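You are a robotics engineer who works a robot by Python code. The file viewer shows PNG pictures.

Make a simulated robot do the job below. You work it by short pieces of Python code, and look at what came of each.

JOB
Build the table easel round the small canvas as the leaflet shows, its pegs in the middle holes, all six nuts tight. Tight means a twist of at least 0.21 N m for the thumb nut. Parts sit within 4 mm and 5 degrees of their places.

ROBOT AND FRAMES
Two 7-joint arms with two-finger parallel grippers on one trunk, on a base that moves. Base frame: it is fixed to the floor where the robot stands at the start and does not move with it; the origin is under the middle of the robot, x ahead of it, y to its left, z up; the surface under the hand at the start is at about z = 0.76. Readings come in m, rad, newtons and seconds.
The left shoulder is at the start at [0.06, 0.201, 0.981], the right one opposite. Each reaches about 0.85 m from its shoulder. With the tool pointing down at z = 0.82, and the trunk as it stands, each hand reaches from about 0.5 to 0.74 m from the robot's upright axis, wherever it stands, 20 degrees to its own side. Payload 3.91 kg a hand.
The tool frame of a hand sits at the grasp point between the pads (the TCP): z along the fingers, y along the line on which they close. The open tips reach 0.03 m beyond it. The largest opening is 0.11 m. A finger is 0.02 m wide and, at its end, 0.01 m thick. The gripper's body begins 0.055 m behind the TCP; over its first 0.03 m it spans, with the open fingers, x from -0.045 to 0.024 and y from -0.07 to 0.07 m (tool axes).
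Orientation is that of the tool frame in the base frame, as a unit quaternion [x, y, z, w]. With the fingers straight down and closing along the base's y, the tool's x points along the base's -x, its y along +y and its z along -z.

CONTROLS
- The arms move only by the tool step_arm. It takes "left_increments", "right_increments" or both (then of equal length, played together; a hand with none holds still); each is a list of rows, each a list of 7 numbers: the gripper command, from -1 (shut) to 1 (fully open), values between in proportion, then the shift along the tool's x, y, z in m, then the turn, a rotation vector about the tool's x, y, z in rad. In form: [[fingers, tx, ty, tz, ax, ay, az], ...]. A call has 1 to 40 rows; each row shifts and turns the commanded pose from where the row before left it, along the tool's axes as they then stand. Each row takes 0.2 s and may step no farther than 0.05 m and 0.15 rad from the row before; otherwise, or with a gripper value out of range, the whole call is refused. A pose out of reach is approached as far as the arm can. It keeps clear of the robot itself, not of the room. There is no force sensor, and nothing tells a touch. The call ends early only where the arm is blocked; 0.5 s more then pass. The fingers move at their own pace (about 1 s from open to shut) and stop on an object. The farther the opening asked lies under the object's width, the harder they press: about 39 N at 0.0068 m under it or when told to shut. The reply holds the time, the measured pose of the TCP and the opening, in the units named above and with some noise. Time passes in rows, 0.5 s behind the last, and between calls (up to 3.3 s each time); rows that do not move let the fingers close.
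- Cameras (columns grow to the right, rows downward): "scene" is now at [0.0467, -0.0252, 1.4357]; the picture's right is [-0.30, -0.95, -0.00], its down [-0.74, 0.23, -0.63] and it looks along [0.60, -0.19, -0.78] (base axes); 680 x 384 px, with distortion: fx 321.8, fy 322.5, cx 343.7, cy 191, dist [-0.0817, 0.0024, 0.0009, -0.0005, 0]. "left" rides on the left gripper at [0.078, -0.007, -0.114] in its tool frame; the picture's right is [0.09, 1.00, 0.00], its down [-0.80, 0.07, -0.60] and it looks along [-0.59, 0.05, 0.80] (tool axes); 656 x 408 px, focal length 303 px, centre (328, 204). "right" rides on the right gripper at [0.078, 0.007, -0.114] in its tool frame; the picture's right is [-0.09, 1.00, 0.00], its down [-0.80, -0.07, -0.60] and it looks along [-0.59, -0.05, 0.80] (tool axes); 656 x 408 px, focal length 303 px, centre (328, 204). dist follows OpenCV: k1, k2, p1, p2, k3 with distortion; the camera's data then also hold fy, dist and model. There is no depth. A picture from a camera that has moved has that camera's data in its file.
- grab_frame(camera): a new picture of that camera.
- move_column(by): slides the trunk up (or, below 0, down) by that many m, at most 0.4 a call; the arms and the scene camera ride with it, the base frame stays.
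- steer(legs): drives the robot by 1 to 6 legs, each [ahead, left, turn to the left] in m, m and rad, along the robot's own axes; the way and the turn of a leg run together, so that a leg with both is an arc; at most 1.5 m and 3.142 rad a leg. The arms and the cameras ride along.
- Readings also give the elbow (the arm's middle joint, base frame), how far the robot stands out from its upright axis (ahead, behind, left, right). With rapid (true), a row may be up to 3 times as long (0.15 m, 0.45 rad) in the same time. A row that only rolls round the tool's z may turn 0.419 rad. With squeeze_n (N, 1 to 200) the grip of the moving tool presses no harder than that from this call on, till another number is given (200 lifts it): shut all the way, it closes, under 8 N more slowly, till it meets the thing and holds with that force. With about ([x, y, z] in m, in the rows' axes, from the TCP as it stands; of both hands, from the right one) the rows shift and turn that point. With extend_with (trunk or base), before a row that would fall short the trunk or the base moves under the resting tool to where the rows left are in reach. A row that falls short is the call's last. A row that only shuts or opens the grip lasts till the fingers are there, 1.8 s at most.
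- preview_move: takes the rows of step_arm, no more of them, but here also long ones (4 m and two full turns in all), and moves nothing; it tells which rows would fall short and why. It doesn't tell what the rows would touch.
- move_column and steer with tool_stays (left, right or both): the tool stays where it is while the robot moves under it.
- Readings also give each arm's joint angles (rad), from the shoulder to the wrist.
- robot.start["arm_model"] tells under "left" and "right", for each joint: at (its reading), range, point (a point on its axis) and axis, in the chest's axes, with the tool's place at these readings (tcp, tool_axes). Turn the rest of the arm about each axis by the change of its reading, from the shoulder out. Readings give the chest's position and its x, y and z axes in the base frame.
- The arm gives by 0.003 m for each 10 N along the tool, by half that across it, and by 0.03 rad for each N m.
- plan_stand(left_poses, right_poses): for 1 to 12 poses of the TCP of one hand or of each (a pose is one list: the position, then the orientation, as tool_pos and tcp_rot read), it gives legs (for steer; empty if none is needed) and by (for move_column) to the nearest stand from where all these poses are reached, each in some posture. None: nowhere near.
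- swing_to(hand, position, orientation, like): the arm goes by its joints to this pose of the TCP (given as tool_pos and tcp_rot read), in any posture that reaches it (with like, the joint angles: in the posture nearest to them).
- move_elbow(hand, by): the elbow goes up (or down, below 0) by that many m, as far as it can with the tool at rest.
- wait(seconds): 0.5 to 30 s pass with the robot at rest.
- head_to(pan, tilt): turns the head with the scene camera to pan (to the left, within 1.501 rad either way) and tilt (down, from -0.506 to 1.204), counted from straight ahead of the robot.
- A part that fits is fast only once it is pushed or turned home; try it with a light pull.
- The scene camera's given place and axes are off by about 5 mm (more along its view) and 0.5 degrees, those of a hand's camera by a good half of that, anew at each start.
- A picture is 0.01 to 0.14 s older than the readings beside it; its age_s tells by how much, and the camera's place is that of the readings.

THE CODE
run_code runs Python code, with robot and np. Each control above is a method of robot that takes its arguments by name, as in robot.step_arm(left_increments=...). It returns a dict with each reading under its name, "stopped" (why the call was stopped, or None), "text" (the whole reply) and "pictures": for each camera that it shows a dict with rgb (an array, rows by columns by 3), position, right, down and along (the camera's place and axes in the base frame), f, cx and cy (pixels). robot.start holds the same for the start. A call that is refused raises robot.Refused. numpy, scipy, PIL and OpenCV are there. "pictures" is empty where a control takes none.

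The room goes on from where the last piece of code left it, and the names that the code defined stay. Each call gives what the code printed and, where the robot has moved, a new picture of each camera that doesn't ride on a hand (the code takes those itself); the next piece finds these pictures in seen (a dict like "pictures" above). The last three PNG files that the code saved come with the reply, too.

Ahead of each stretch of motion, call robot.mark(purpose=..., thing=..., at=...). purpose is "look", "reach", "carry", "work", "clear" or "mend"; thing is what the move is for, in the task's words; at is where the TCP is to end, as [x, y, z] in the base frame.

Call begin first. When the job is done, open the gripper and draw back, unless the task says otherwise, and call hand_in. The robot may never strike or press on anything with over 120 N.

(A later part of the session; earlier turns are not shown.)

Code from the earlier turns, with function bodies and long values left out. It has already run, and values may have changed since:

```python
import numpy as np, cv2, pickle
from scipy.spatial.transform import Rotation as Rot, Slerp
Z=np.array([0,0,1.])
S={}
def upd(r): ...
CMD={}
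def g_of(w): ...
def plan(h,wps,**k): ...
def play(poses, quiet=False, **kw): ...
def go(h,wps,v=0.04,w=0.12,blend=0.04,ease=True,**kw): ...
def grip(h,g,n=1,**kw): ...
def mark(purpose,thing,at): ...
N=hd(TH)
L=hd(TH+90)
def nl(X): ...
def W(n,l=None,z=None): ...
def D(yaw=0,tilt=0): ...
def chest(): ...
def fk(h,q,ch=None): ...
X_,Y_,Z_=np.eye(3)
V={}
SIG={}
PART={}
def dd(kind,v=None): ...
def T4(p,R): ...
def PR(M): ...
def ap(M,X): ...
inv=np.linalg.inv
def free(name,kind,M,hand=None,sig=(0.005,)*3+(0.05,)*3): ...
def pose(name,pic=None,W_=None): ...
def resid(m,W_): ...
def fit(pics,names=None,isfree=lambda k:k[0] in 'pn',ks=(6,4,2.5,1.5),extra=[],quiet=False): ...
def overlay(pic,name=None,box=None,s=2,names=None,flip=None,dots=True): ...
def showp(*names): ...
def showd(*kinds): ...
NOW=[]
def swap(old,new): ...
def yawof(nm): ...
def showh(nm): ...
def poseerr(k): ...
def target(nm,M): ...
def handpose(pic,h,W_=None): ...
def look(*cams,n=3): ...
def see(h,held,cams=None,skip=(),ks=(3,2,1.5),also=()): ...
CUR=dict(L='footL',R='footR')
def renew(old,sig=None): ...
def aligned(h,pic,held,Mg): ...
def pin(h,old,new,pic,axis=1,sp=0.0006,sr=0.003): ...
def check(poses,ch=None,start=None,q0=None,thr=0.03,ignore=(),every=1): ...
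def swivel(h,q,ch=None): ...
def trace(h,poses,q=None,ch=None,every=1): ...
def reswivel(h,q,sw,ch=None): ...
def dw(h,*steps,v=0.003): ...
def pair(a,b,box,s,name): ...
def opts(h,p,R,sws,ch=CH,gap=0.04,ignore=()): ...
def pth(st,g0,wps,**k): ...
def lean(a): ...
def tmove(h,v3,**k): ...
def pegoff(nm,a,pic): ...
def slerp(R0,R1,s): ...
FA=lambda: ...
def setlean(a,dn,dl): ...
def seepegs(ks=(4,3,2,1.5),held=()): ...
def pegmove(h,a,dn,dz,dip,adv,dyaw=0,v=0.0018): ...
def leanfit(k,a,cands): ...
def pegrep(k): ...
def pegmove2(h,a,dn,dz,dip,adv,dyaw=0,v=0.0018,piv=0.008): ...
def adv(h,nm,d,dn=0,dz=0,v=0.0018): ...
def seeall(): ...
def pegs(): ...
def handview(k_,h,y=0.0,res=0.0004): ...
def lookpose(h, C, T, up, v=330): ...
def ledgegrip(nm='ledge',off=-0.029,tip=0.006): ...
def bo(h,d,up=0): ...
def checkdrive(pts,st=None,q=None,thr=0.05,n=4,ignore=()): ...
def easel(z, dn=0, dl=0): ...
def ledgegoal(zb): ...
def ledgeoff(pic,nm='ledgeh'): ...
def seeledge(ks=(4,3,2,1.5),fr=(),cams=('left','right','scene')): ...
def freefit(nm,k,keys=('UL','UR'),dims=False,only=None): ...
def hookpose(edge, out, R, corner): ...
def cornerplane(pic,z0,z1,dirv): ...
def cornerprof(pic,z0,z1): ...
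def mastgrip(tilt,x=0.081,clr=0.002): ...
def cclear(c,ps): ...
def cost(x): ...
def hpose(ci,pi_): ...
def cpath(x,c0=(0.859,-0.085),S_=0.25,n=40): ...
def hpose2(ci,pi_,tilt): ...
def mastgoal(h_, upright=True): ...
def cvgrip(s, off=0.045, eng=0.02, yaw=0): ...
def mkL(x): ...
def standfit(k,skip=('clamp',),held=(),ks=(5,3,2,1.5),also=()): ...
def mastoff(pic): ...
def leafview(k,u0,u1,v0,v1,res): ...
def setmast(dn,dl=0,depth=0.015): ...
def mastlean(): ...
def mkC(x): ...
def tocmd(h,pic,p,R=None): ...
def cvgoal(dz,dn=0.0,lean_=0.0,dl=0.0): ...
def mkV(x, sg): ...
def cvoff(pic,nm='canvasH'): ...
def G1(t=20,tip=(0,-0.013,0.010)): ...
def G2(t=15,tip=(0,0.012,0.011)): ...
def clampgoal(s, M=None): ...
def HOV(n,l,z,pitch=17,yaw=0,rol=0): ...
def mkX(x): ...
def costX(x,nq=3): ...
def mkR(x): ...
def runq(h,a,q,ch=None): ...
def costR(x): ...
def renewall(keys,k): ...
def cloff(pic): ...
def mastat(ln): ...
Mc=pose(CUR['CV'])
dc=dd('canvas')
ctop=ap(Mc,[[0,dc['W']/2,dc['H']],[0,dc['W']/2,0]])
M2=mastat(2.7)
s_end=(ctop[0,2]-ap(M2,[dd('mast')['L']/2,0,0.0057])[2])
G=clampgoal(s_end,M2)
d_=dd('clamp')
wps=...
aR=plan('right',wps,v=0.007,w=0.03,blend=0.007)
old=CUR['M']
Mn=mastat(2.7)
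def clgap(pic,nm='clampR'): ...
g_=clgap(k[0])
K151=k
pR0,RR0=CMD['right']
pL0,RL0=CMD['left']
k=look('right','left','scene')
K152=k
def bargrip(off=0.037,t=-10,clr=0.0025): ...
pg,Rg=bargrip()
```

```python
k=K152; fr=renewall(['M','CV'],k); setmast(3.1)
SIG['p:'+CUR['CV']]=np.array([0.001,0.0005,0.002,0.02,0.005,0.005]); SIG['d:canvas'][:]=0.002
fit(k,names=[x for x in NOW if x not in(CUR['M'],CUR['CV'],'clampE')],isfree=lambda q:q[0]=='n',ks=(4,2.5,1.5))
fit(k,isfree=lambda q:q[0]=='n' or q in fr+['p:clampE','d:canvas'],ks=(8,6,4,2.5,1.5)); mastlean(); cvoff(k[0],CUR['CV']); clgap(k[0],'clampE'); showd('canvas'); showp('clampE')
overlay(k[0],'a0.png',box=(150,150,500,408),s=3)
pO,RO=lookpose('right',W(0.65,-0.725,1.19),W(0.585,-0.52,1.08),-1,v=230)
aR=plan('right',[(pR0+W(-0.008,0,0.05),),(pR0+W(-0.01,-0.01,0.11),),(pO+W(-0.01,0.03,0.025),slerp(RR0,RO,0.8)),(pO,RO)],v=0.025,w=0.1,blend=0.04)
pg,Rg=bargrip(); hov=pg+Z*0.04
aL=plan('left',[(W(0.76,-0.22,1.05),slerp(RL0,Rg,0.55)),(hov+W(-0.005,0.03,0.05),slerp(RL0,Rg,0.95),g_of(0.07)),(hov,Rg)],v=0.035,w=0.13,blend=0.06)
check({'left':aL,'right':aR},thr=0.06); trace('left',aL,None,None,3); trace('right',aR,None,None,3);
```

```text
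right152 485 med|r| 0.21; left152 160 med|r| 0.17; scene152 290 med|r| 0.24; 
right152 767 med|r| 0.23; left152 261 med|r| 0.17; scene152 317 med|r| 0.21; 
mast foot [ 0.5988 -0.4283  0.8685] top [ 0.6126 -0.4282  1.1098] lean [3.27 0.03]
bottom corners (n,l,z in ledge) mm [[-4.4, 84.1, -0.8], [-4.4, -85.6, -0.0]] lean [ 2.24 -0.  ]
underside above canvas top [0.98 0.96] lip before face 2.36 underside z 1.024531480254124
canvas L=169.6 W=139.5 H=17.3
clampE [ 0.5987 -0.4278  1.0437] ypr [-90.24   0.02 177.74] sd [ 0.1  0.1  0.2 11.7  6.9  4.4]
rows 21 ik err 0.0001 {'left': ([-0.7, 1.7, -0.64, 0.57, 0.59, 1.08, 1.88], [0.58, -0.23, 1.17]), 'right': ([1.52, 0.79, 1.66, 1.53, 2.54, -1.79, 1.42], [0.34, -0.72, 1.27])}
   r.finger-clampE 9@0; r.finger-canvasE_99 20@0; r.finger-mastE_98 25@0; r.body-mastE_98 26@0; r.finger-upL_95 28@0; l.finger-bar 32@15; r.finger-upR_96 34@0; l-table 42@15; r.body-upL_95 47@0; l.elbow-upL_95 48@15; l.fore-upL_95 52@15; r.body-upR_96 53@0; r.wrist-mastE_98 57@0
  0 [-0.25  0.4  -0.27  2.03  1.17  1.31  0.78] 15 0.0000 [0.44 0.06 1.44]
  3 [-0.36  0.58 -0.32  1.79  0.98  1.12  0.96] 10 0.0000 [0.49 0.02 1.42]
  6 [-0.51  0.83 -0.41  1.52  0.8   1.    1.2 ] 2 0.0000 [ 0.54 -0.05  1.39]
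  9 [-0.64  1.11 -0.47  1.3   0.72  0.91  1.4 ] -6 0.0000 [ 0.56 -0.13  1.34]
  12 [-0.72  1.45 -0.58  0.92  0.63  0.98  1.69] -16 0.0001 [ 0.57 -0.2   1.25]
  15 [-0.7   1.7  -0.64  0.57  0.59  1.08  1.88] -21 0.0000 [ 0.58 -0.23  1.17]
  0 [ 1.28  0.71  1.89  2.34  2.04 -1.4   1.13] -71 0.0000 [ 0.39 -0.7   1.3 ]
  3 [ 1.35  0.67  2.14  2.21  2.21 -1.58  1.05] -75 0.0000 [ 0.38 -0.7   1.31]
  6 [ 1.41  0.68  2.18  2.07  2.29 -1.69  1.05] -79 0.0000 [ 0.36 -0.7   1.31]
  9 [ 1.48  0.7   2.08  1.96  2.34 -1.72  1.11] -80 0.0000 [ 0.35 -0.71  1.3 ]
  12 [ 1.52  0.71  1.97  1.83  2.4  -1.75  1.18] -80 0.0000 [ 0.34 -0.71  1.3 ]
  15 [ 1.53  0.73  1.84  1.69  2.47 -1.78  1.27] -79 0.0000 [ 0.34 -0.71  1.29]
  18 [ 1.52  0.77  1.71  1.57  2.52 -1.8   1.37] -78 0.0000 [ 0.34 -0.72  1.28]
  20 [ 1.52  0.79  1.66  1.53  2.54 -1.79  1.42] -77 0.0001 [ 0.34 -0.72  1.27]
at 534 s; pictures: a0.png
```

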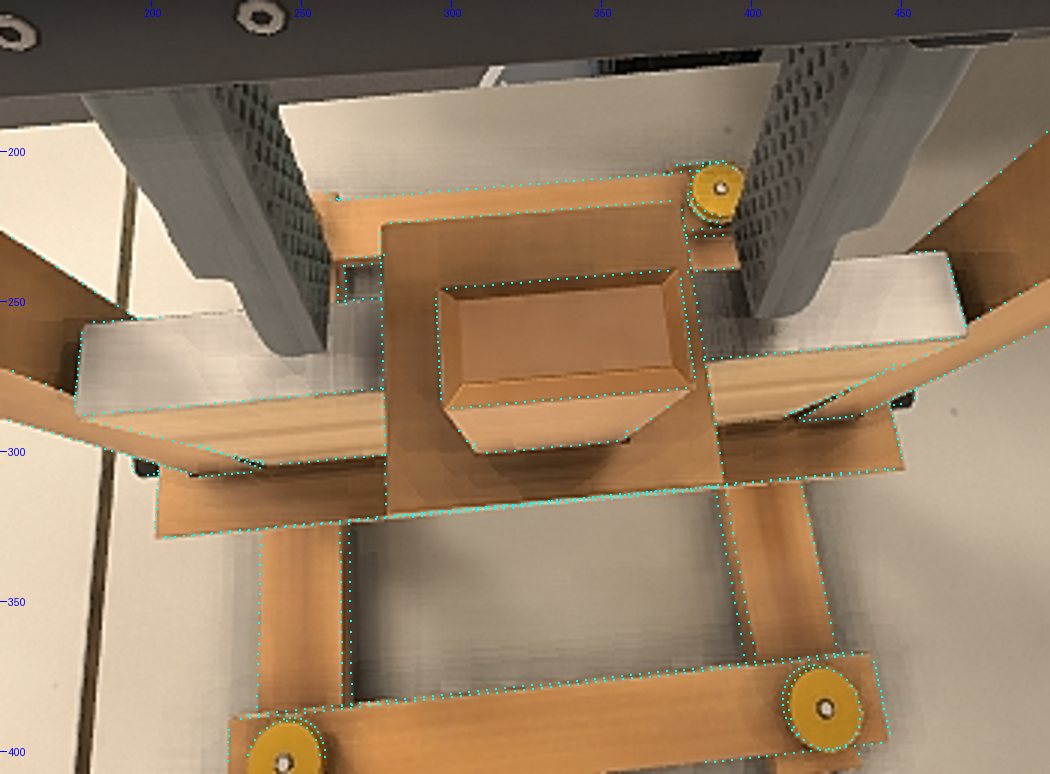

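```python
def bargoal(z,dn=0.0,lean_=0.0):
    # underside at height z, holes on the line of the studs, +y to the back
    E=easel(z,dn); d=dd('bar'); Rr=Rot.from_rotvec(L*np.radians(lean_)).as_matrix()@E[:3,:3]; return T4(E[:3,3]-Rr[:,1]*d['hy'],Rr)
Mh=inv(T4(pg,Rg))@pose('bar'); pB,RB_=PR(bargoal(1.125,0.013)@inv(Mh)); print(nl(pB),nl(RB_.apply(Z)),nl(RB_.apply(X_)))
def barcarry(st,g,pB,RB_):
    p,R=st; y0=yawof('bar')
    return pth(st,g,[(p+Z*0.03,),(W(0.80,-0.33,0.95),D(y0-8,-10)),(W(0.79,-0.28,1.13),D(45,-10)),(W(0.75,-0.26,1.19),D(0,-10)),(W(0.69,-0.30,1.20),D(-60,-10)),(pB+W(0.01,0.01,0.025),slerp(D(-60,-10),RB_,0.9)),(pB,RB_)],v=0.035,w=0.14,blend=0.05)
for sw in(35,50):
    q0=reswivel('left',S['left_q'],sw); print('==',sw,nl(fk('left',q0)[2][3]),nl(S['r']['left_elbow']))
    a=aL+pth(aL[-1],g_of(0.07),[(pg,)],v=0.015); q=check({'left':a,'right':aR},thr=0.06,q0={'left':q0})
    free('barT','bar',Mh,hand='left'); swap('bar','barT'); sg=S['left_gap']; S['left_gap']=0.044
    try:
        b=barcarry((pg,Rg),-1,pB,RB_); check({'left':b},start={'left':(pg,Rg),'right':(pO,RO)},q0=q,thr=0.06); trace('left',b,q['left'],None,5)
    finally: swap('barT','bar'); S['left_gap']=sg
```

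```text
[ 0.6039 -0.3972  1.159 ] [ 0.001   0.1736 -0.9848] [0.0056 0.9848 0.1736]
== 35 [0.4373 0.1564 1.3984] [0.4348 0.067  1.4382]
rows 22 ik err 0.0002 {'left': ([-0.54, 1.75, -0.16, 0.48, 0.02, 1.02, 2.03], [0.6, -0.19, 1.14]), 'right': ([1.52, 0.79, 1.66, 1.53, 2.54, -1.79, 1.42], [0.34, -0.72, 1.27])}
   l-table 2@21; r.finger-clampE 9@0; l.finger-bar 13@21; r.finger-canvasE_99 20@0; r.finger-mastE_98 25@0; r.body-mastE_98 26@0; r.finger-upL_95 28@0; r.finger-upR_96 34@0; r.body-upL_95 47@0; r.body-upR_96 53@0; r.wrist-mastE_98 57@0
rows 30 ik err 0.0002 {'left': ([-0.84, 0.96, 0.41, 1.09, -0.54, 1.66, -0.33], [0.5, -0.14, 1.38])}
   barT-table 12@0; l-table 14@0; barT-mastE_98 15@29; l.finger-mastE_98 24@29; barT-upL_95 27@29; barT-upR_96 28@29; barT-other arm 30@29; barT-holder 37@0; barT-nut3 46@0; l.finger-upL_95 59@29
  0 [-0.55  1.72 -0.16  0.51  0.02  1.02  2.03] 8 0.0002 [ 0.6  -0.19  1.15]
  5 [-0.59  1.22 -0.13  1.02 -0.01  1.03  1.86] 10 0.0000 [ 0.58 -0.13  1.3 ]
  10 [-0.56  0.99 -0.03  0.91 -0.1   1.47  1.39] 17 0.0000 [ 0.56 -0.09  1.36]
  15 [-0.56  0.91  0.08  0.87 -0.22  1.7   0.81] 22 0.0000 [ 0.54 -0.07  1.38]
  20 [-0.62  0.88  0.2   0.92 -0.36  1.77  0.27] 26 0.0000 [ 0.53 -0.08  1.39]
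  25 [-0.71  0.88  0.33  1.02 -0.48  1.75 -0.18] 29 0.0000 [ 0.51 -0.1   1.39]
  29 [-0.84  0.96  0.41  1.09 -0.54  1.66 -0.33] 30 0.0002 [ 0.5  -0.14  1.38]
== 50 [0.4439 0.2107 1.3506] [0.4348 0.067  1.4382]
rows 22 ik err 0.0002 {'left': ([-0.5, 1.75, 0.01, 0.48, -0.18, 1.02, 2.09], [0.61, -0.18, 1.13]), 'right': ([1.52, 0.79, 1.66, 1.53, 2.54, -1.79, 1.42], [0.34, -0.72, 1.27])}
   l-table 2@21; r.finger-clampE 9@0; l.finger-bar 13@21; r.finger-canvasE_99 20@0; r.finger-mastE_98 25@0; r.body-mastE_98 26@0; r.finger-upL_95 28@0; r.finger-upR_96 34@0; r.body-upL_95 47@0; r.body-upR_96 53@0; r.wrist-mastE_98 57@0
rows 30 ik err 0.0002 {'left': ([-0.76, 1.0, 0.6, 1.09, -0.66, 1.71, -0.26], [0.53, -0.13, 1.37])}
   barT-table 12@0; l-table 14@0; barT-mastE_98 15@29; l.finger-mastE_98 24@29; barT-upL_95 27@29; barT-upR_96 28@29; barT-other arm 30@29; barT-holder 37@0; barT-nut3 46@0; l.finger-upL_95 59@29
  0 [-0.51  1.71  0.01  0.51 -0.18  1.02  2.09] 18 0.0001 [ 0.61 -0.18  1.14]
  5 [-0.5   1.22  0.04  1.02 -0.21  1.04  1.96] 20 0.0000 [ 0.6  -0.11  1.29]
  10 [-0.47  0.99  0.17  0.91 -0.26  1.48  1.47] 26 0.0000 [ 0.57 -0.07  1.35]
  15 [-0.48  0.92  0.29  0.87 -0.36  1.72  0.88] 32 0.0000 [ 0.56 -0.06  1.37]
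  20 [-0.53  0.9   0.4   0.92 -0.49  1.8   0.34] 36 0.0000 [ 0.55 -0.06  1.38]
  25 [-0.62  0.91  0.53  1.02 -0.6   1.79 -0.11] 38 0.0000 [ 0.53 -0.08  1.38]
  29 [-0.76  1.    0.6   1.09 -0.66  1.71 -0.26] 39 0.0002 [ 0.53 -0.13  1.37]
at 534 s; pictures: none, as the robot has not moved
```

```python
mark('reach','top bar',pg)
r=upd(robot.move_elbow(hand='left',by=-0.06)); sw=swivel('left',S['left_q']); print(r['stopped'],sw)
if sw>30:
    play({'left':aL,'right':aR}); print(swivel('left',S['left_q']),swivel('right',S['right_q']))
    k=see('left',None,cams=('left','right','scene'),also=['bar'],ks=(4,2.5,1.5)); showp('bar'); K153=k
    overlay(k[0],'a0.png',s=2); overlay(k[1],'a1.png',s=2)
```

```text
None 41.504782172136046
left pos [ 0.6269 -0.6646  0.8322] err mm [-1.2  0.6  0.2] rot err deg [-0.01 -0.12  0.01] gap 0.0701 q [-0.55  1.63 -0.09  0.61 -0.06  1.01  2.07] t 541.3
right pos [ 0.3554 -0.7874  1.1305] err mm [ 0.8  0.2 -2.8] rot err deg [ 0.02 -0.12  0.42] gap 0.0749 q [ 1.53  0.81  1.68  1.54  2.53 -1.8   1.43] t 541.3
11.818623544489837 -78.34166634814679
left153 509 med|r| 0.20; right153 544 med|r| 0.20; scene153 443 med|r| 0.21; 
left153 | -cam [ 0.31 -0.38 -1.05] [ 0.    0.01 -0.04] | -read [ 0.69  1.5  -1.43] [ 0.1   0.25 -0.02] | -cmd [-0.63  1.64 -1.25] [ 0.14  0.13 -0.01] sd [0.25 0.19 0.21]
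bar [ 0.8307 -0.3573  0.7581] ypr [85.79  0.    0.  ] sd [0.2 0.2 1.5]
at 541 s; pictures: scene, a0.png, a1.png
```

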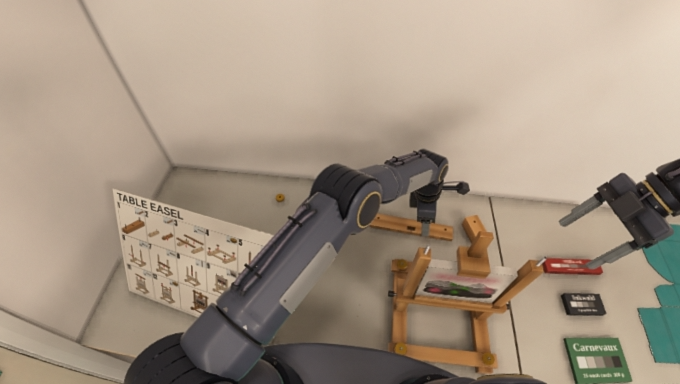

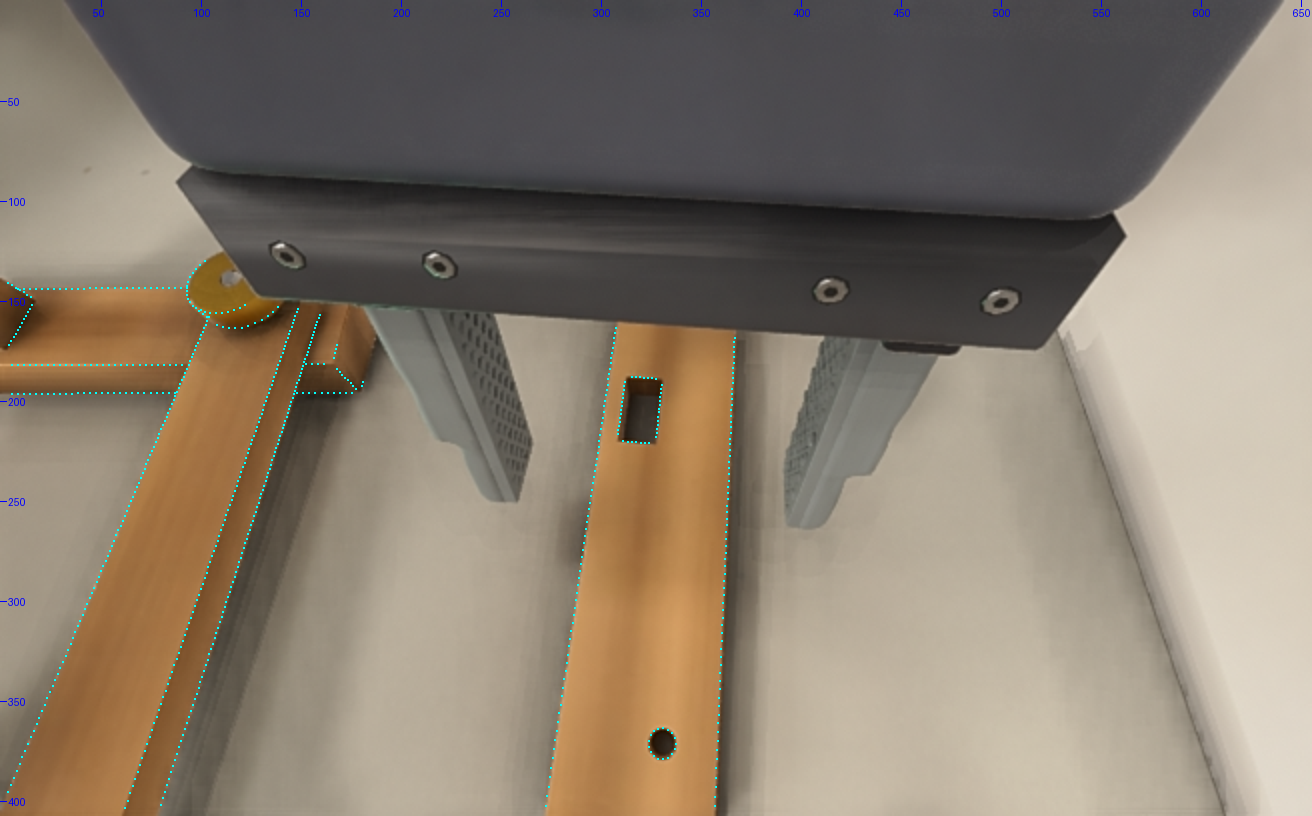

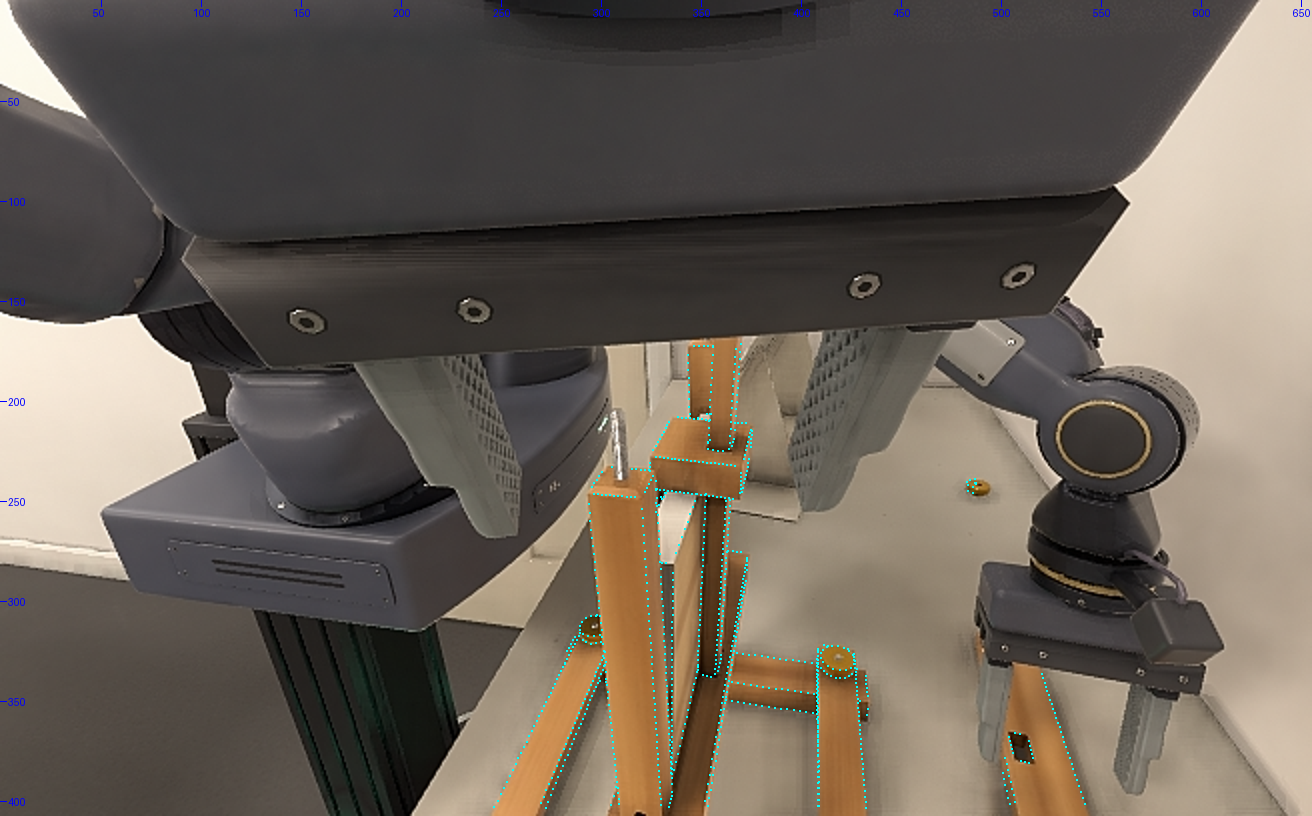

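```python
pg,Rg=bargrip(0.036); pc,Rc=tocmd('left',K153[0],pg,Rg)
aL=plan('left',[(pc+Z*0.02,Rc),(pc,)],v=0.014,blend=0.014); check({'left':aL},thr=0.06)
play({'left':aL},quiet=True)
k=see('left',None,cams=('left','right'),ks=(4,2.5,1.5)); print(nl(handpose(k[0],'left')[:3,3]-pg)*1000); K154=k
grip('left',-1)
nb=renew('bar'); k=see('left',None,cams=('left','right'),also=[nb],ks=(4,2.5,1.5)); showp(nb)
pin('left',nb,'barH',k[0],axis=1); showh('barH'); overlay(k[0],'a0.png',s=1)
```

```text
rows 4 ik err 0.0001 {'left': ([-0.53, 1.73, -0.09, 0.51, -0.06, 1.0, 2.06], [0.61, -0.19, 1.14])}
   l-table 4@3; l.finger-bar 12@2
left154 415 med|r| 0.28; right154 533 med|r| 0.20; 
left154 | -cam [-0.4   0.26 -1.38] [ 0.04  0.02 -0.01] | -read [-0.44  0.38 -0.82] [0.01 0.1  0.02] | -cmd [-1.09  1.82  0.  ] [ 0.24  0.21 -0.03] sd [0.1  0.05 0.14]
[-0.457   0.1847  1.254 ]
left pos [ 0.6281 -0.6646  0.7941] err mm [-0.5  1.8  0.8] rot err deg [ 0.22 -0.15 -0.13] gap 0.043 q [-0.53  1.72 -0.1   0.52 -0.06  1.    2.06] t 543.7
left155 398 med|r| 0.25; right155 511 med|r| 0.22; 
left155 | -cam [ 0.9  -0.58 -1.86] [ 0.03  0.01 -0.06] | -read [-0.45 -0.27 -0.98] [0.21 0.14 0.05] | -cmd [-1.54  1.22 -0.16] [ 0.46  0.09 -0.09] sd [0.26 0.2  0.17]
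bar_100 [ 0.83   -0.3574  0.7581] ypr [85.68  0.    0.  ] sd [0.2 0.3 1.5]
pin barH [-36.53  -0.12  29.33] turn [ 0.03  0.   -0.04]
barH in hand [-36.53   0.    29.33] axes [[-0.9858, 0.0, -0.1679], [0.0, 1.0, 0.0], [0.1679, -0.0, -0.9858]] moved [0. 0. 0. 0. 0. 0.] sd [0.]
at 544 s; pictures: scene, a0.png
```

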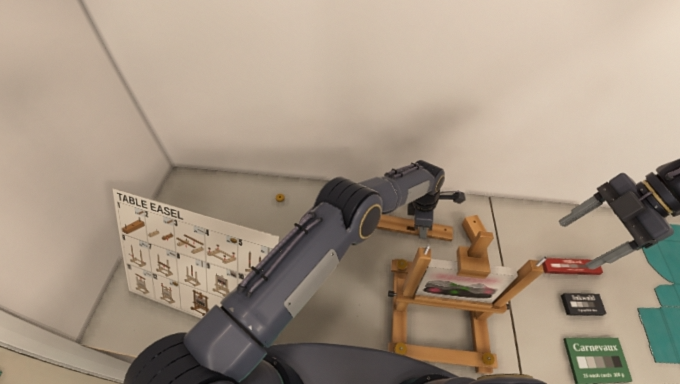

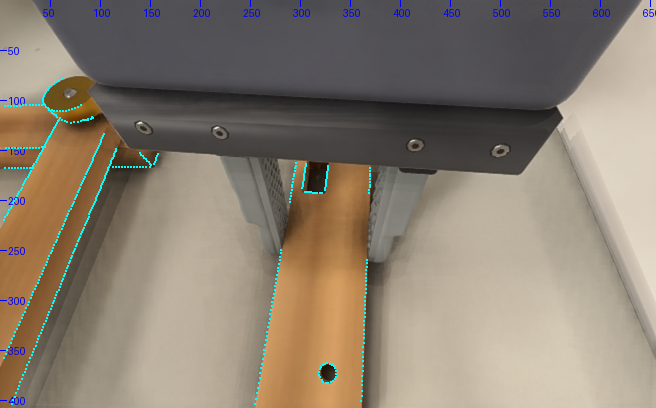

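```python
pB,RB_=target('barH',bargoal(1.122,0.013,1.0)); p0,R0=CMD['left']
aL=plan('left',[(p0+Z*0.03,),(W(0.80,-0.33,0.95),D(78,-10)),(W(0.79,-0.28,1.13),D(45,-10)),(W(0.75,-0.26,1.19),D(0,-10)),(W(0.69,-0.30,1.20),D(-60,-10)),(pB+W(0.01,0.01,0.025),slerp(D(-60,-10),RB_,0.9)),(pB,RB_)],v=0.035,w=0.14,blend=0.05)
pO2,RO2=lookpose('right',W(0.65,-0.74,1.19),W(0.585,-0.52,1.105),-1,v=222); print(nl(pO2))
aR=plan('right',[(pO2,RO2)],v=0.005,w=0.02,blend=0.01)
check({'left':aL,'right':aR},thr=0.05)
```

```text
[ 0.6197 -0.6127  1.1451]
rows 30 ik err 0.0002 {'left': ([-0.79, 0.98, 0.5, 1.09, -0.58, 1.67, -0.3], [0.52, -0.13, 1.38]), 'right': ([1.51, 0.83, 1.66, 1.45, 2.59, -1.87, 1.43], [0.35, -0.73, 1.26])}
   barH-table 11@0; barH-mastE_98 12@29; l-table 15@0; l.finger-mastE_98 21@29; barH-upL_95 25@29; barH-upR_96 25@29; barH-other arm 34@28; barH-holder 35@0; barH-nut3 46@0
at 544 s; pictures: none, as the robot has not moved
```

```python
mark('carry','top bar',target('barH',bargoal(1.0725))[0])
play({'left':aL,'right':aR})
SIG['p:barH']=np.array([0.001,0.0002,0.001,0.002,0.01,0.002])
k=look('left','right','scene'); K156=k; fr=renewall(['M','UL','UR'],k)
fit(k,names=[x for x in NOW if x!='barH'],isfree=lambda q:q[0]=='n',ks=(4,2.5,1.5))
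fit(k,isfree=lambda q:q[0]=='n' or q in fr+['p:barH'],ks=(3,2,1.5)); showh('barH'); mastlean(); lean('UL'); lean('UR')
def studtip(a): d=dd('upright'); return ap(pose(CUR[a]),[d['L']+d['hs'],0,d['a']/2])
def baroff(pic,nm='barH'):
    M=pose(nm,pic); d=dd('bar'); dm=dd('mast'); o={}
    o['slot']=nl(ap(M,[0,d['sy'],0])-ap(pose(CUR['M']),[dm['L']/2,0,dm['H']/2]))*1000
    o['L']=nl(ap(M,[-d['hx'],d['hy'],0])-studtip('UL'))*1000; o['R']=nl(ap(M,[d['hx'],d['hy'],0])-studtip('UR'))*1000
    print({a:b.round(2).tolist() for a,b in o.items()},'lean',np.degrees(nl(M[:3,2])[:2]).round(2)); return o
baroff(k[0]); showd('upright')
overlay(k[0],'a0.png',s=2); overlay(k[1],'a1.png',box=(220,150,440,330),s=5); overlay(k[2],'a2.png',box=(380,170,580,330),s=6)
```

```text
left pos [ 0.4163 -0.5925  1.1567] err mm [-0.3 -0.7 -0.2] rot err deg [-0.32 -0.24  0.12] gap 0.043 q [-0.8   0.97  0.49  1.1  -0.57  1.67 -0.3 ] t 550.2
right pos [ 0.3516 -0.7976  1.1441] err mm [-0.4 -0.4 -1. ] rot err deg [-0.2  -0.1   0.22] gap 0.0749 q [ 1.51  0.82  1.66  1.45  2.59 -1.86  1.42] t 550.2
left156 232 med|r| 0.14; right156 478 med|r| 0.20; scene156 359 med|r| 0.25; 
left156 361 med|r| 0.15; right156 547 med|r| 0.17; scene156 447 med|r| 0.21; 
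barH in hand [-36.84  -0.22  29.64] axes [[-0.986, -0.0009, -0.1668], [-0.0008, 1.0, -0.0002], [0.1668, -0.0, -0.986]] moved [ 0.25 -0.22 -0.36  0.02  1.13 -0.87] sd [0.11 0.06 0.22 1.92 2.08 0.87]
mast foot [ 0.5993 -0.4286  0.8685] top [ 0.6126 -0.4284  1.1098] lean [3.17 0.06]
UL foot [ 0.584  -0.3287  0.78  ] top [ 0.5837 -0.3285  1.0715] lean deg [-0.06  0.04] yaw -0.11
UR foot [ 0.5832 -0.5289  0.7796] top [ 0.583  -0.5288  1.0711] lean deg [-0.03  0.03] yaw -0.69
{'slot': [0.27, -2.38, 12.7], 'L': [13.14, -2.19, 24.86], 'R': [12.82, -1.94, 25.9]} lean [0.73 0.21]
upright L=291.5 a=21.7 w=22.1 t=13.7 ty=14.0 tl=19.8 rs=3.0 hs=26.0 h0=78.1 hp=30.0 rh=3.1
at 550 s; pictures: scene, a0.png, a1.png, a2.png
```

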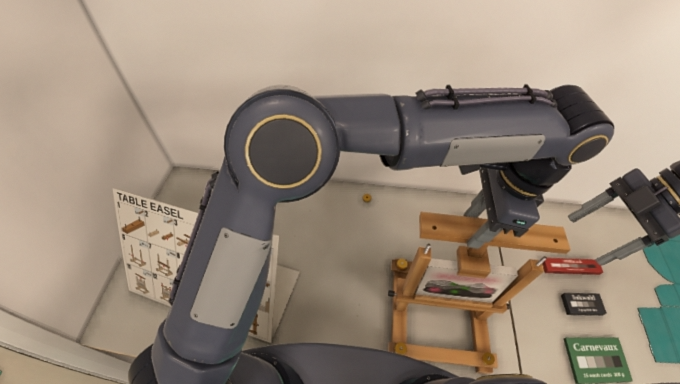

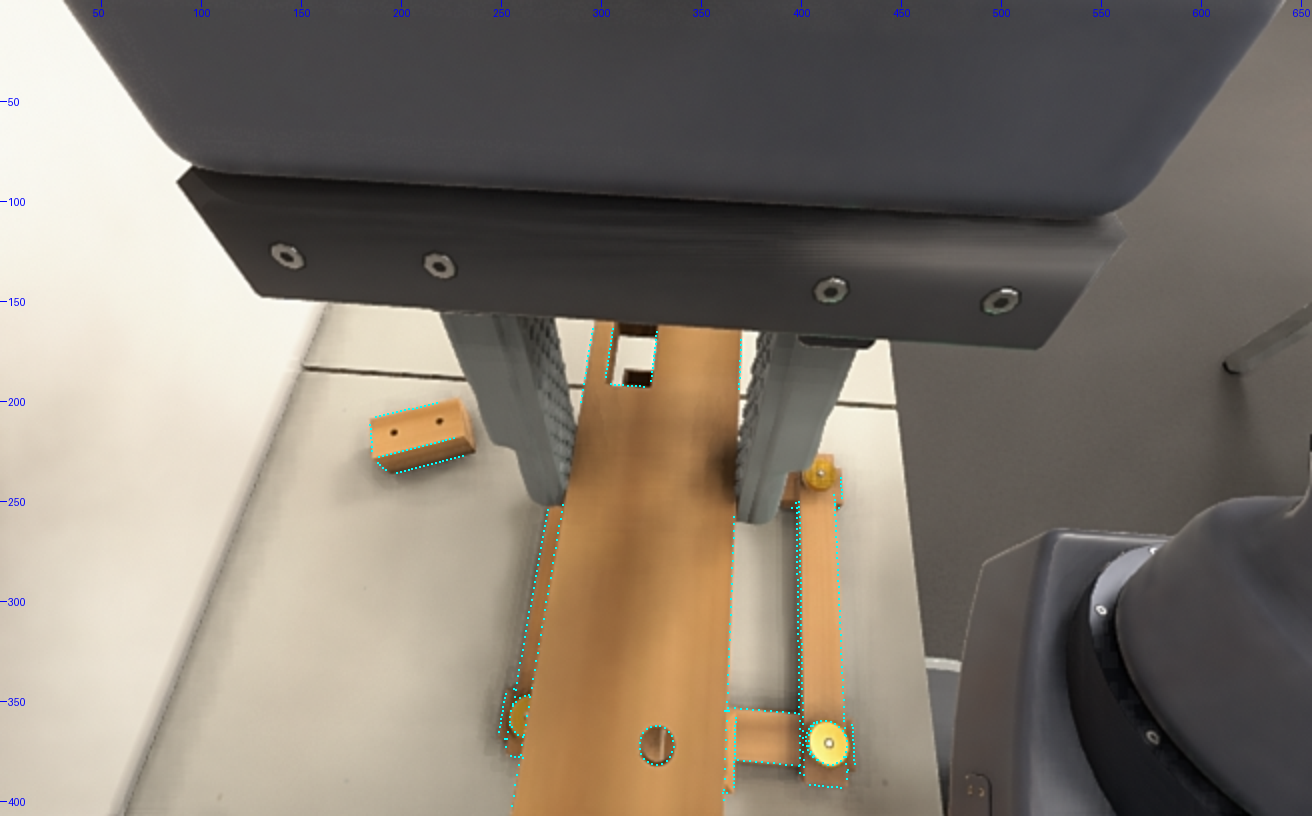

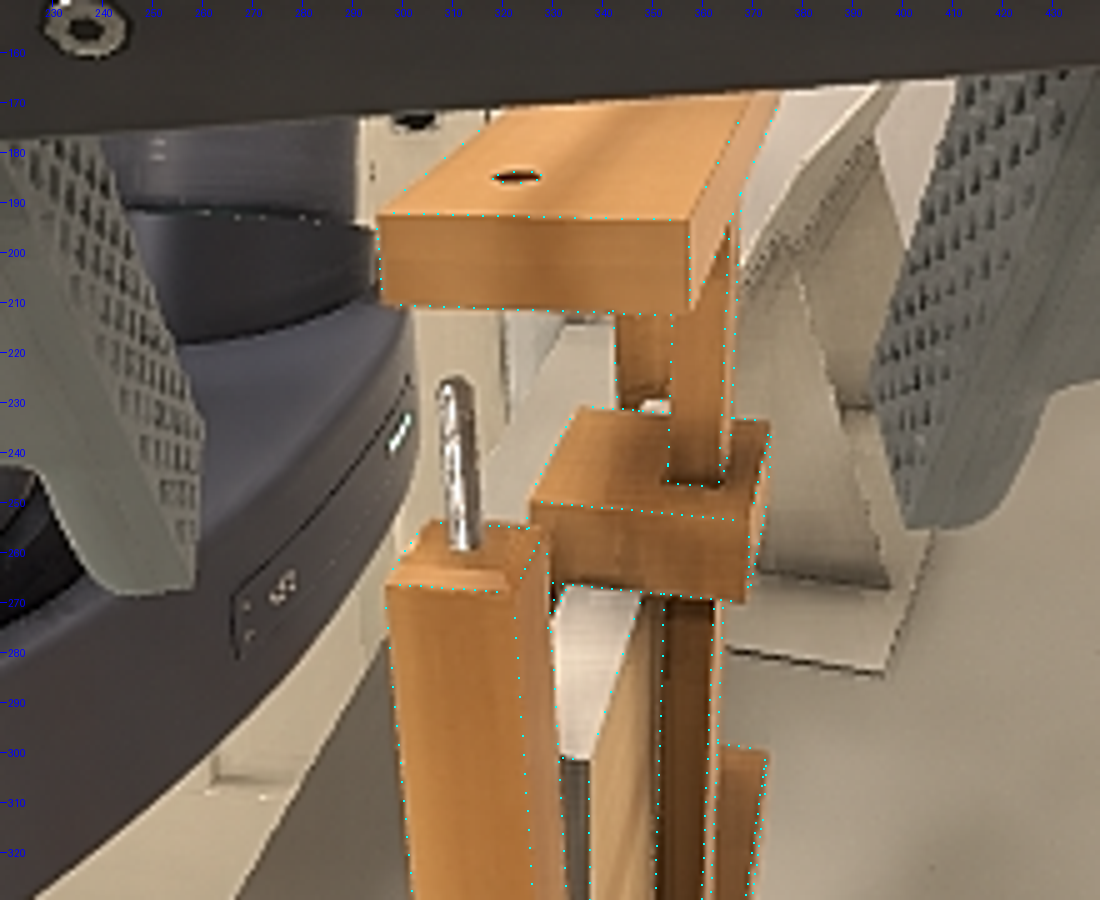

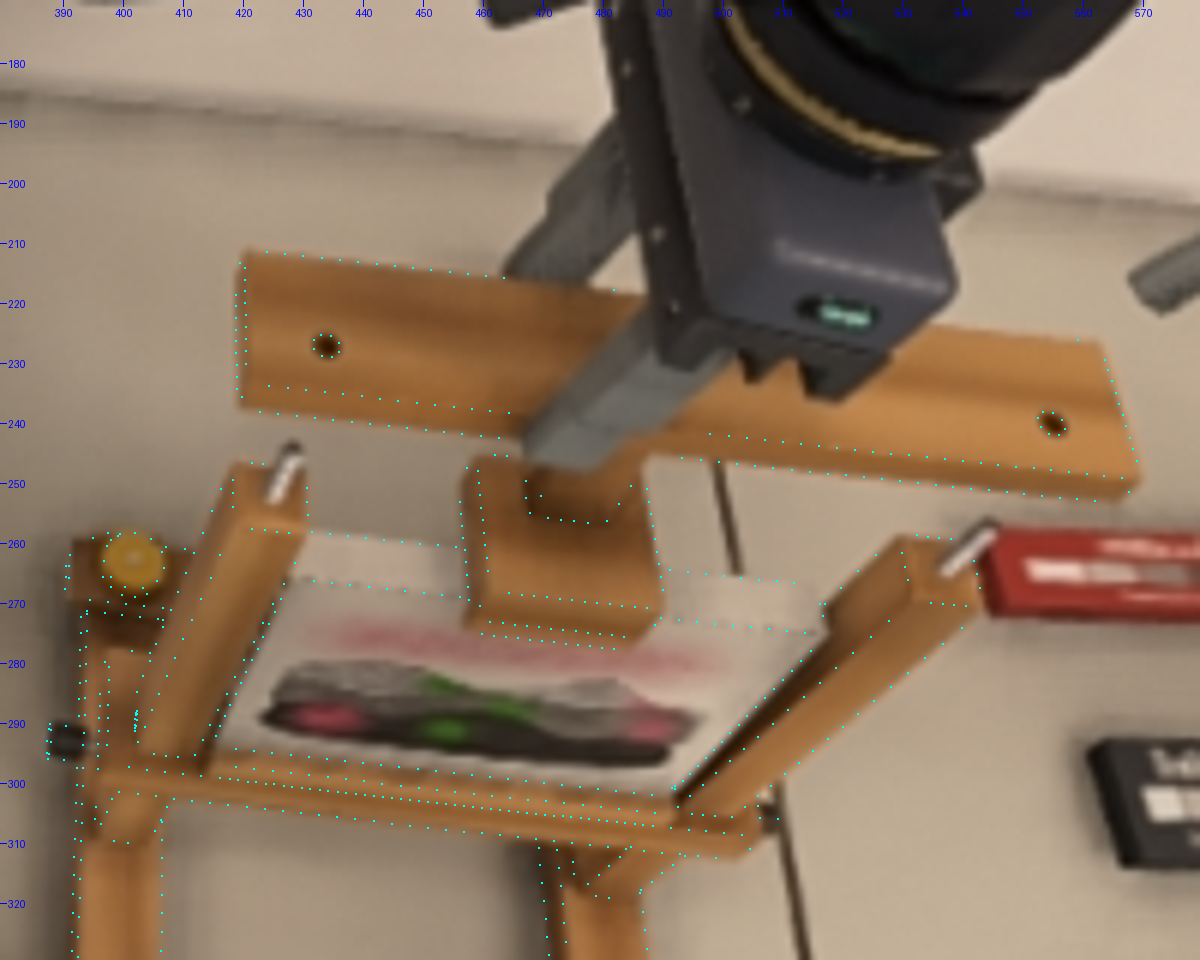

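```python
play({'left':dw('left',(-0.3,2.2,-9.7),v=0.003)},quiet=True)
k=see('left','barH',cams=('left','right','scene'),ks=(3,2,1.5)); o=baroff(k[0])
overlay(k[0],'a0.png',box=(285,150,385,210),s=9)
```

```text
left157 364 med|r| 0.16; right157 546 med|r| 0.17; scene157 442 med|r| 0.21; 
left157 | -cam [ 0.13 -2.63 -0.74] [ 0.02 -0.01 -0.14] | -read [ 0.67 -0.2  -0.36] [-0.14  0.    0.  ] | -cmd [-0.11 -1.    0.62] [-0.12 -0.21  0.04] sd [0.17 0.12 0.24]
{'slot': [0.03, 0.1, 2.69], 'L': [13.03, 0.31, 15.21], 'R': [12.46, 0.56, 15.56]} lean [0.79 0.  ]
at 551 s; pictures: scene, a0.png
```

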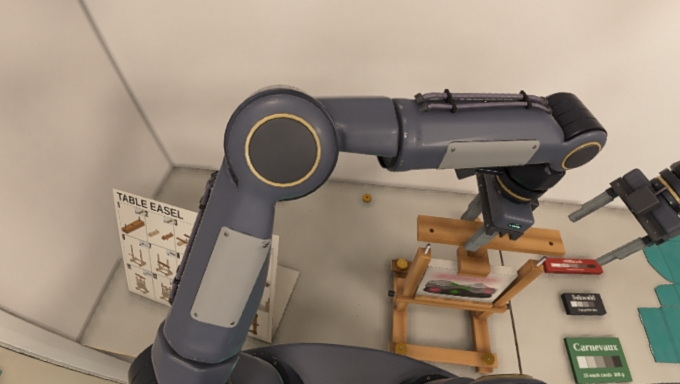

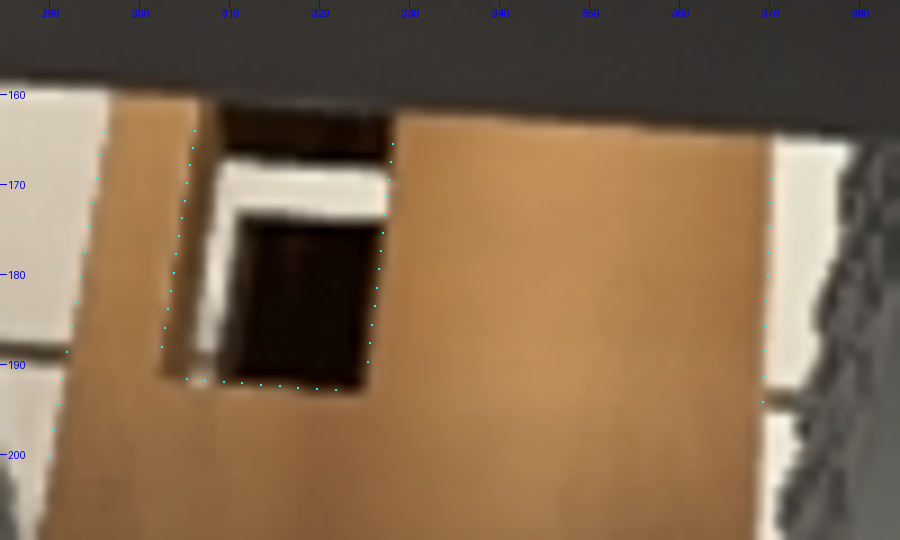

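```python
mark('work','top bar over the mast and studs',target('barH',bargoal(1.0725))[0])
play({'left':dw('left',(-0.5,0,-10),v=0.0025)},quiet=True)
k=see('left','barH',cams=('left','right','scene'),ks=(3,2,1.5),also=[CUR['M']]); o=baroff(k[0]); showh('barH'); mastlean()
overlay(k[0],'a0.png',box=(285,150,385,210),s=7)
```

```text
left158 372 med|r| 0.17; right158 541 med|r| 0.18; scene158 429 med|r| 0.21; 
left158 | -cam [ 0.66 -1.76 -0.16] [-0.11 -0.07 -0.16] | -read [ 0.5  -0.57 -0.7 ] [-0.13 -0.05  0.02] | -cmd [ 0.   -0.82  0.38] [-0.04 -0.16  0.06] sd [0.17 0.12 0.24]
{'slot': [-0.43, 0.37, -7.75], 'L': [12.61, 0.62, 4.79], 'R': [12.14, 0.88, 5.12]} lean [ 0.83 -0.  ]
barH in hand [-36.83  -0.17  29.73] axes [[-0.9859, -0.0011, -0.1672], [-0.0011, 1.0, -0.0002], [0.1672, -0.0001, -0.9859]] moved [ 0.23 -0.17 -0.44  0.05  0.78 -1.1 ] sd [0.1  0.06 0.2  1.91 1.73 0.84]
mast foot [ 0.5993 -0.4288  0.8685] top [ 0.6127 -0.4283  1.1098] lean [3.19 0.1 ]
at 553 s; pictures: scene, a0.png
```

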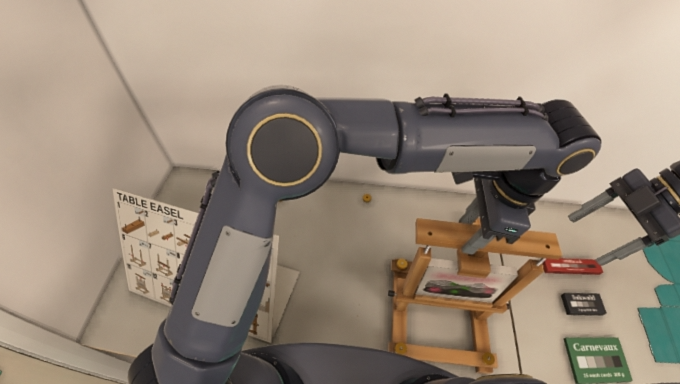

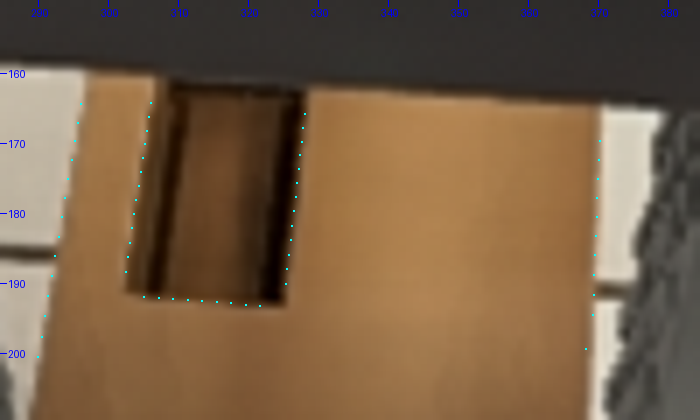

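```python
g=aligned('left',k[0],'barH',bargoal(1.1002,0,0))
go('left',[g],v=0.003,w=0.01,ease=False,quiet=True)
k=look('left','right','scene'); K159=k
piv=ap(pose(CUR['M']),[-0.1128,0,0.0057]); Rr=Rot.from_rotvec(L*np.radians(-3.0)); Tm=T4(piv-Rr.apply(piv),Rr)
fr=renewall(['M','CV','CL','UL','UR','LE'],k)
for a in('M','CV','CL'): PART[CUR[a]]['M']=Tm@PART[CUR[a]]['M']
SIG['p:'+CUR['CL']]=np.array([0.001,0.003,0.002,0.03,0.01,0.01])
fit(k,names=[x for x in NOW if 'p:'+x not in fr],isfree=lambda q:q[0]=='n' or q=='p:barH',ks=(4,2.5,1.5))
fit(k,isfree=lambda q:q[0]=='n' or q in fr+['p:barH'],ks=(5,3,2,1.5)); poseerr(k[0]); mastlean(); lean('UL'); lean('UR'); showp(CUR['LE']); cvoff(k[0],CUR['CV']); clgap(k[0],CUR['CL']); o=baroff(k[0])
overlay(k[0],'a0.png',box=(303,350,353,395),s=14); overlay(k[1],'a1.png',box=(270,190,400,330),s=7)
```

```text
left159 345 med|r| 0.14; right159 269 med|r| 0.17; scene159 197 med|r| 0.17; 
left159 346 med|r| 0.13; right159 549 med|r| 0.19; scene159 388 med|r| 0.23; 
left159 | -cam [-0.18 -2.41 -0.04] [-0.03 -0.03 -0.15] | -read [-0.45  0.03  0.05] [-0.14  0.06  0.05] | -cmd [-0.13 -1.5   2.46] [-0.04  0.2   0.01] sd [0.26 0.23 0.26]
mast foot [ 0.5968 -0.4297  0.8686] top [ 0.5995 -0.4286  1.1102] lean [0.64 0.25]
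UL foot [ 0.5834 -0.3288  0.7799] top [ 0.5801 -0.3334  1.0713] lean deg [-0.64 -0.9 ] yaw -0.16
UR foot [ 0.582  -0.5298  0.7797] top [ 0.5818 -0.5302  1.0712] lean deg [-0.05 -0.09] yaw 0.82
ledgeE_109 [ 0.5898 -0.4289  0.8608] ypr [-90.12   0.1   -4.4 ] sd [ 0.6  0.6  0.6 22.7  5.6  7.4]
bottom corners (n,l,z in ledge) mm [[-10.1, 83.1, -1.9], [-9.5, -86.5, -1.4]] lean [0.03 0.03]
underside above canvas top [1.01 1.  ] lip before face 2.54 underside z 1.0242829801285132
{'slot': [0.03, -0.69, -7.99], 'L': [3.49, 4.54, 5.18], 'R': [0.77, 1.02, 4.86]} lean [ 0.37 -0.11]
at 554 s; pictures: scene, a0.png, a1.png
```

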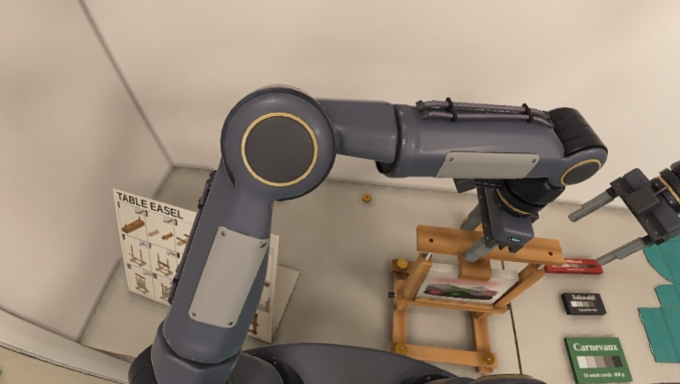

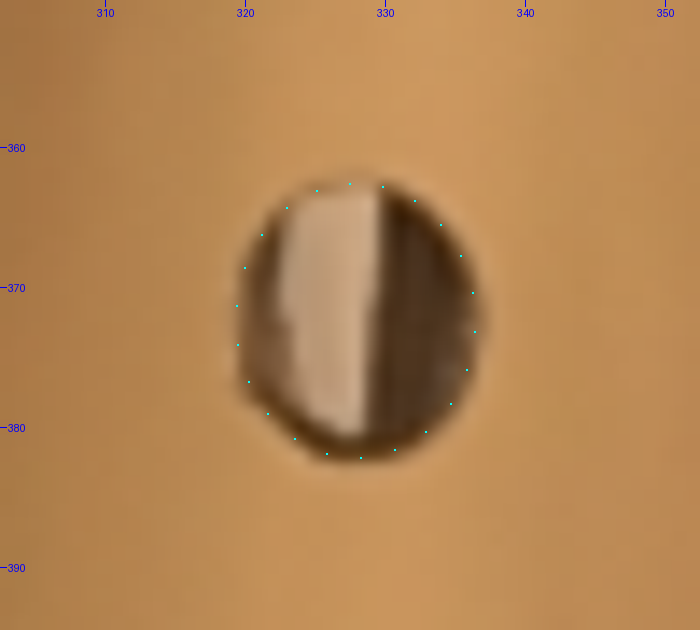

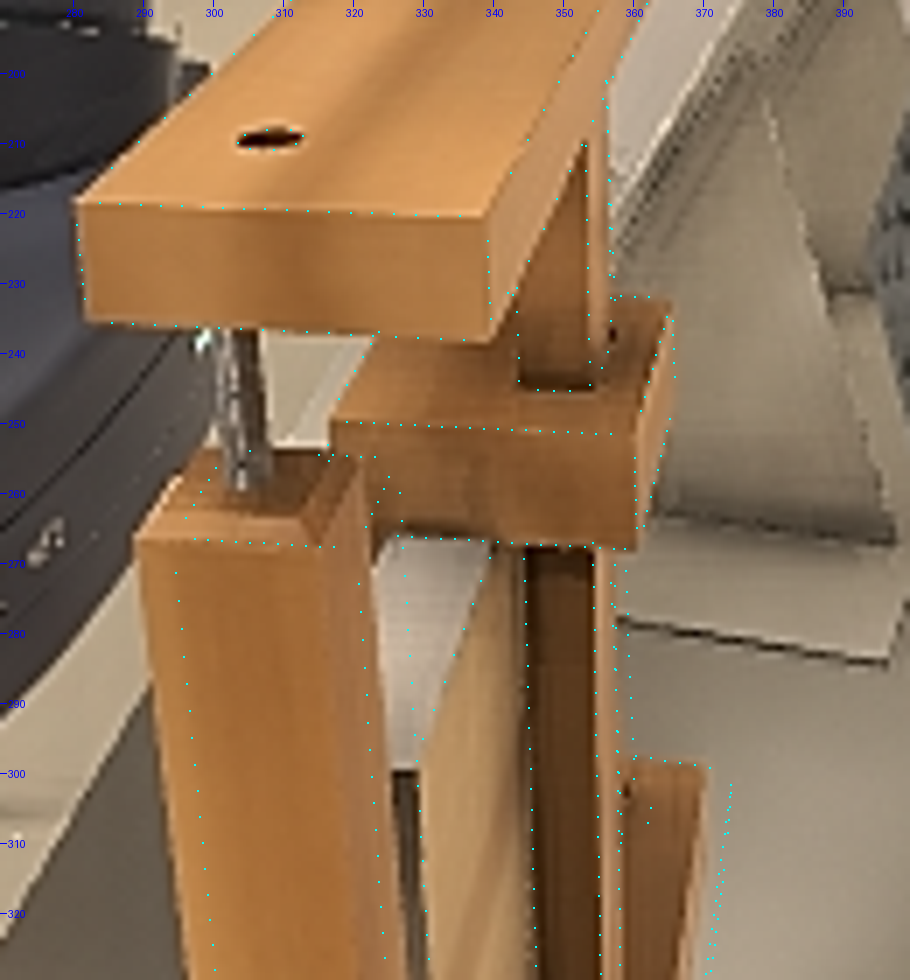

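```python
k=K159
for a in('UL','UR'): leanfit(k,a,[(x,0) for x in(-0.5,-1,-1.5,-2,-2.5)]); lean(a)
best=None; LE=CUR['LE']; M0=pose('ledgeE_90')
for rk in(0,1,2,3):
    piv=ap(M0,[0,-0.0056,0]); Rr=Rot.from_rotvec(L*np.radians(-rk)); PART[LE]['M']=T4(piv-Rr.apply(piv)-N*0.0018,Rr)@M0; V['p:'+LE][:]=0
    ms=fit(k,names=[LE],isfree=lambda q:q=='p:'+LE,ks=(3,2,1.5),quiet=True); sc=sum((m['w']*np.exp(-0.5*(resid(m,V)/0.4)**2)).sum() for m in ms)
    if best is None or sc>best[0]: best=(sc,PART[LE]['M'].copy(),V['p:'+LE].copy())
PART[LE]['M']=best[1]; V['p:'+LE]=best[2]
fr=['p:'+CUR[a] for a in('M','CV','CL','UL','UR','LE')]
fit(k,isfree=lambda q:q[0]=='n' or q in fr+['p:barH'],ks=(2,1.5,1.5)); poseerr(k[0]); mastlean(); lean('UL'); lean('UR'); showp(CUR['LE']); cvoff(k[0],CUR['CV']); clgap(k[0],CUR['CL']); o=baroff(k[0]); showh('barH')
overlay(k[1],'a1.png',box=(240,190,420,408),s=5); overlay(k[2],'a2.png',box=(380,200,580,340),s=6); pair('right158','right159',(260,190,400,408),5,'a0.png')
```

```text
UL foot [ 0.5836 -0.329   0.7797] top [ 0.5721 -0.3299  1.071 ] lean deg [-2.27 -0.17] yaw 0.74
UR foot [ 0.5825 -0.5282  0.7798] top [ 0.5771 -0.53    1.0712] lean deg [-1.07 -0.34] yaw -0.04
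left159 369 med|r| 0.14; right159 607 med|r| 0.19; scene159 432 med|r| 0.18; 
left159 | -cam [-0.16 -2.37 -0.01] [-0.03 -0.03 -0.14] | -read [-0.44  0.07  0.07] [-0.15  0.06  0.05] | -cmd [-0.11 -1.46  2.49] [-0.04  0.2   0.01] sd [0.26 0.23 0.25]
mast foot [ 0.5968 -0.4296  0.8686] top [ 0.5995 -0.4286  1.1102] lean [0.64 0.24]
UL foot [ 0.5838 -0.3291  0.7797] top [ 0.5721 -0.3299  1.071 ] lean deg [-2.3  -0.15] yaw 0.69
UR foot [ 0.5826 -0.5284  0.7799] top [ 0.5771 -0.53    1.0713] lean deg [-1.08 -0.32] yaw 0.03
ledgeE_109 [ 0.5855 -0.4293  0.8609] ypr [-89.66   0.13  -1.79] sd [ 0.5  0.5  0.5 15.8  5.1  4.2]
bottom corners (n,l,z in ledge) mm [[-4.3, 83.3, -1.4], [-4.7, -86.3, -0.4]] lean [0.16 0.19]
underside above canvas top [0.9  0.76] lip before face 2.67 underside z 1.024320888723624
{'slot': [0.01, -0.68, -7.99], 'L': [12.28, 0.72, 5.48], 'R': [5.91, 0.91, 4.85]} lean [ 0.37 -0.09]
barH in hand [-36.84  -0.16  29.8 ] axes [[-0.9862, -0.0006, -0.1657], [-0.0006, 1.0, -0.0], [0.1657, 0.0001, -0.9862]] moved [ 0.22 -0.16 -0.52 -0.08  2.3  -0.57] sd [0.11 0.07 0.22 1.91 1.86 0.88]
at 554 s; pictures: a1.png, a2.png, a0.png
```

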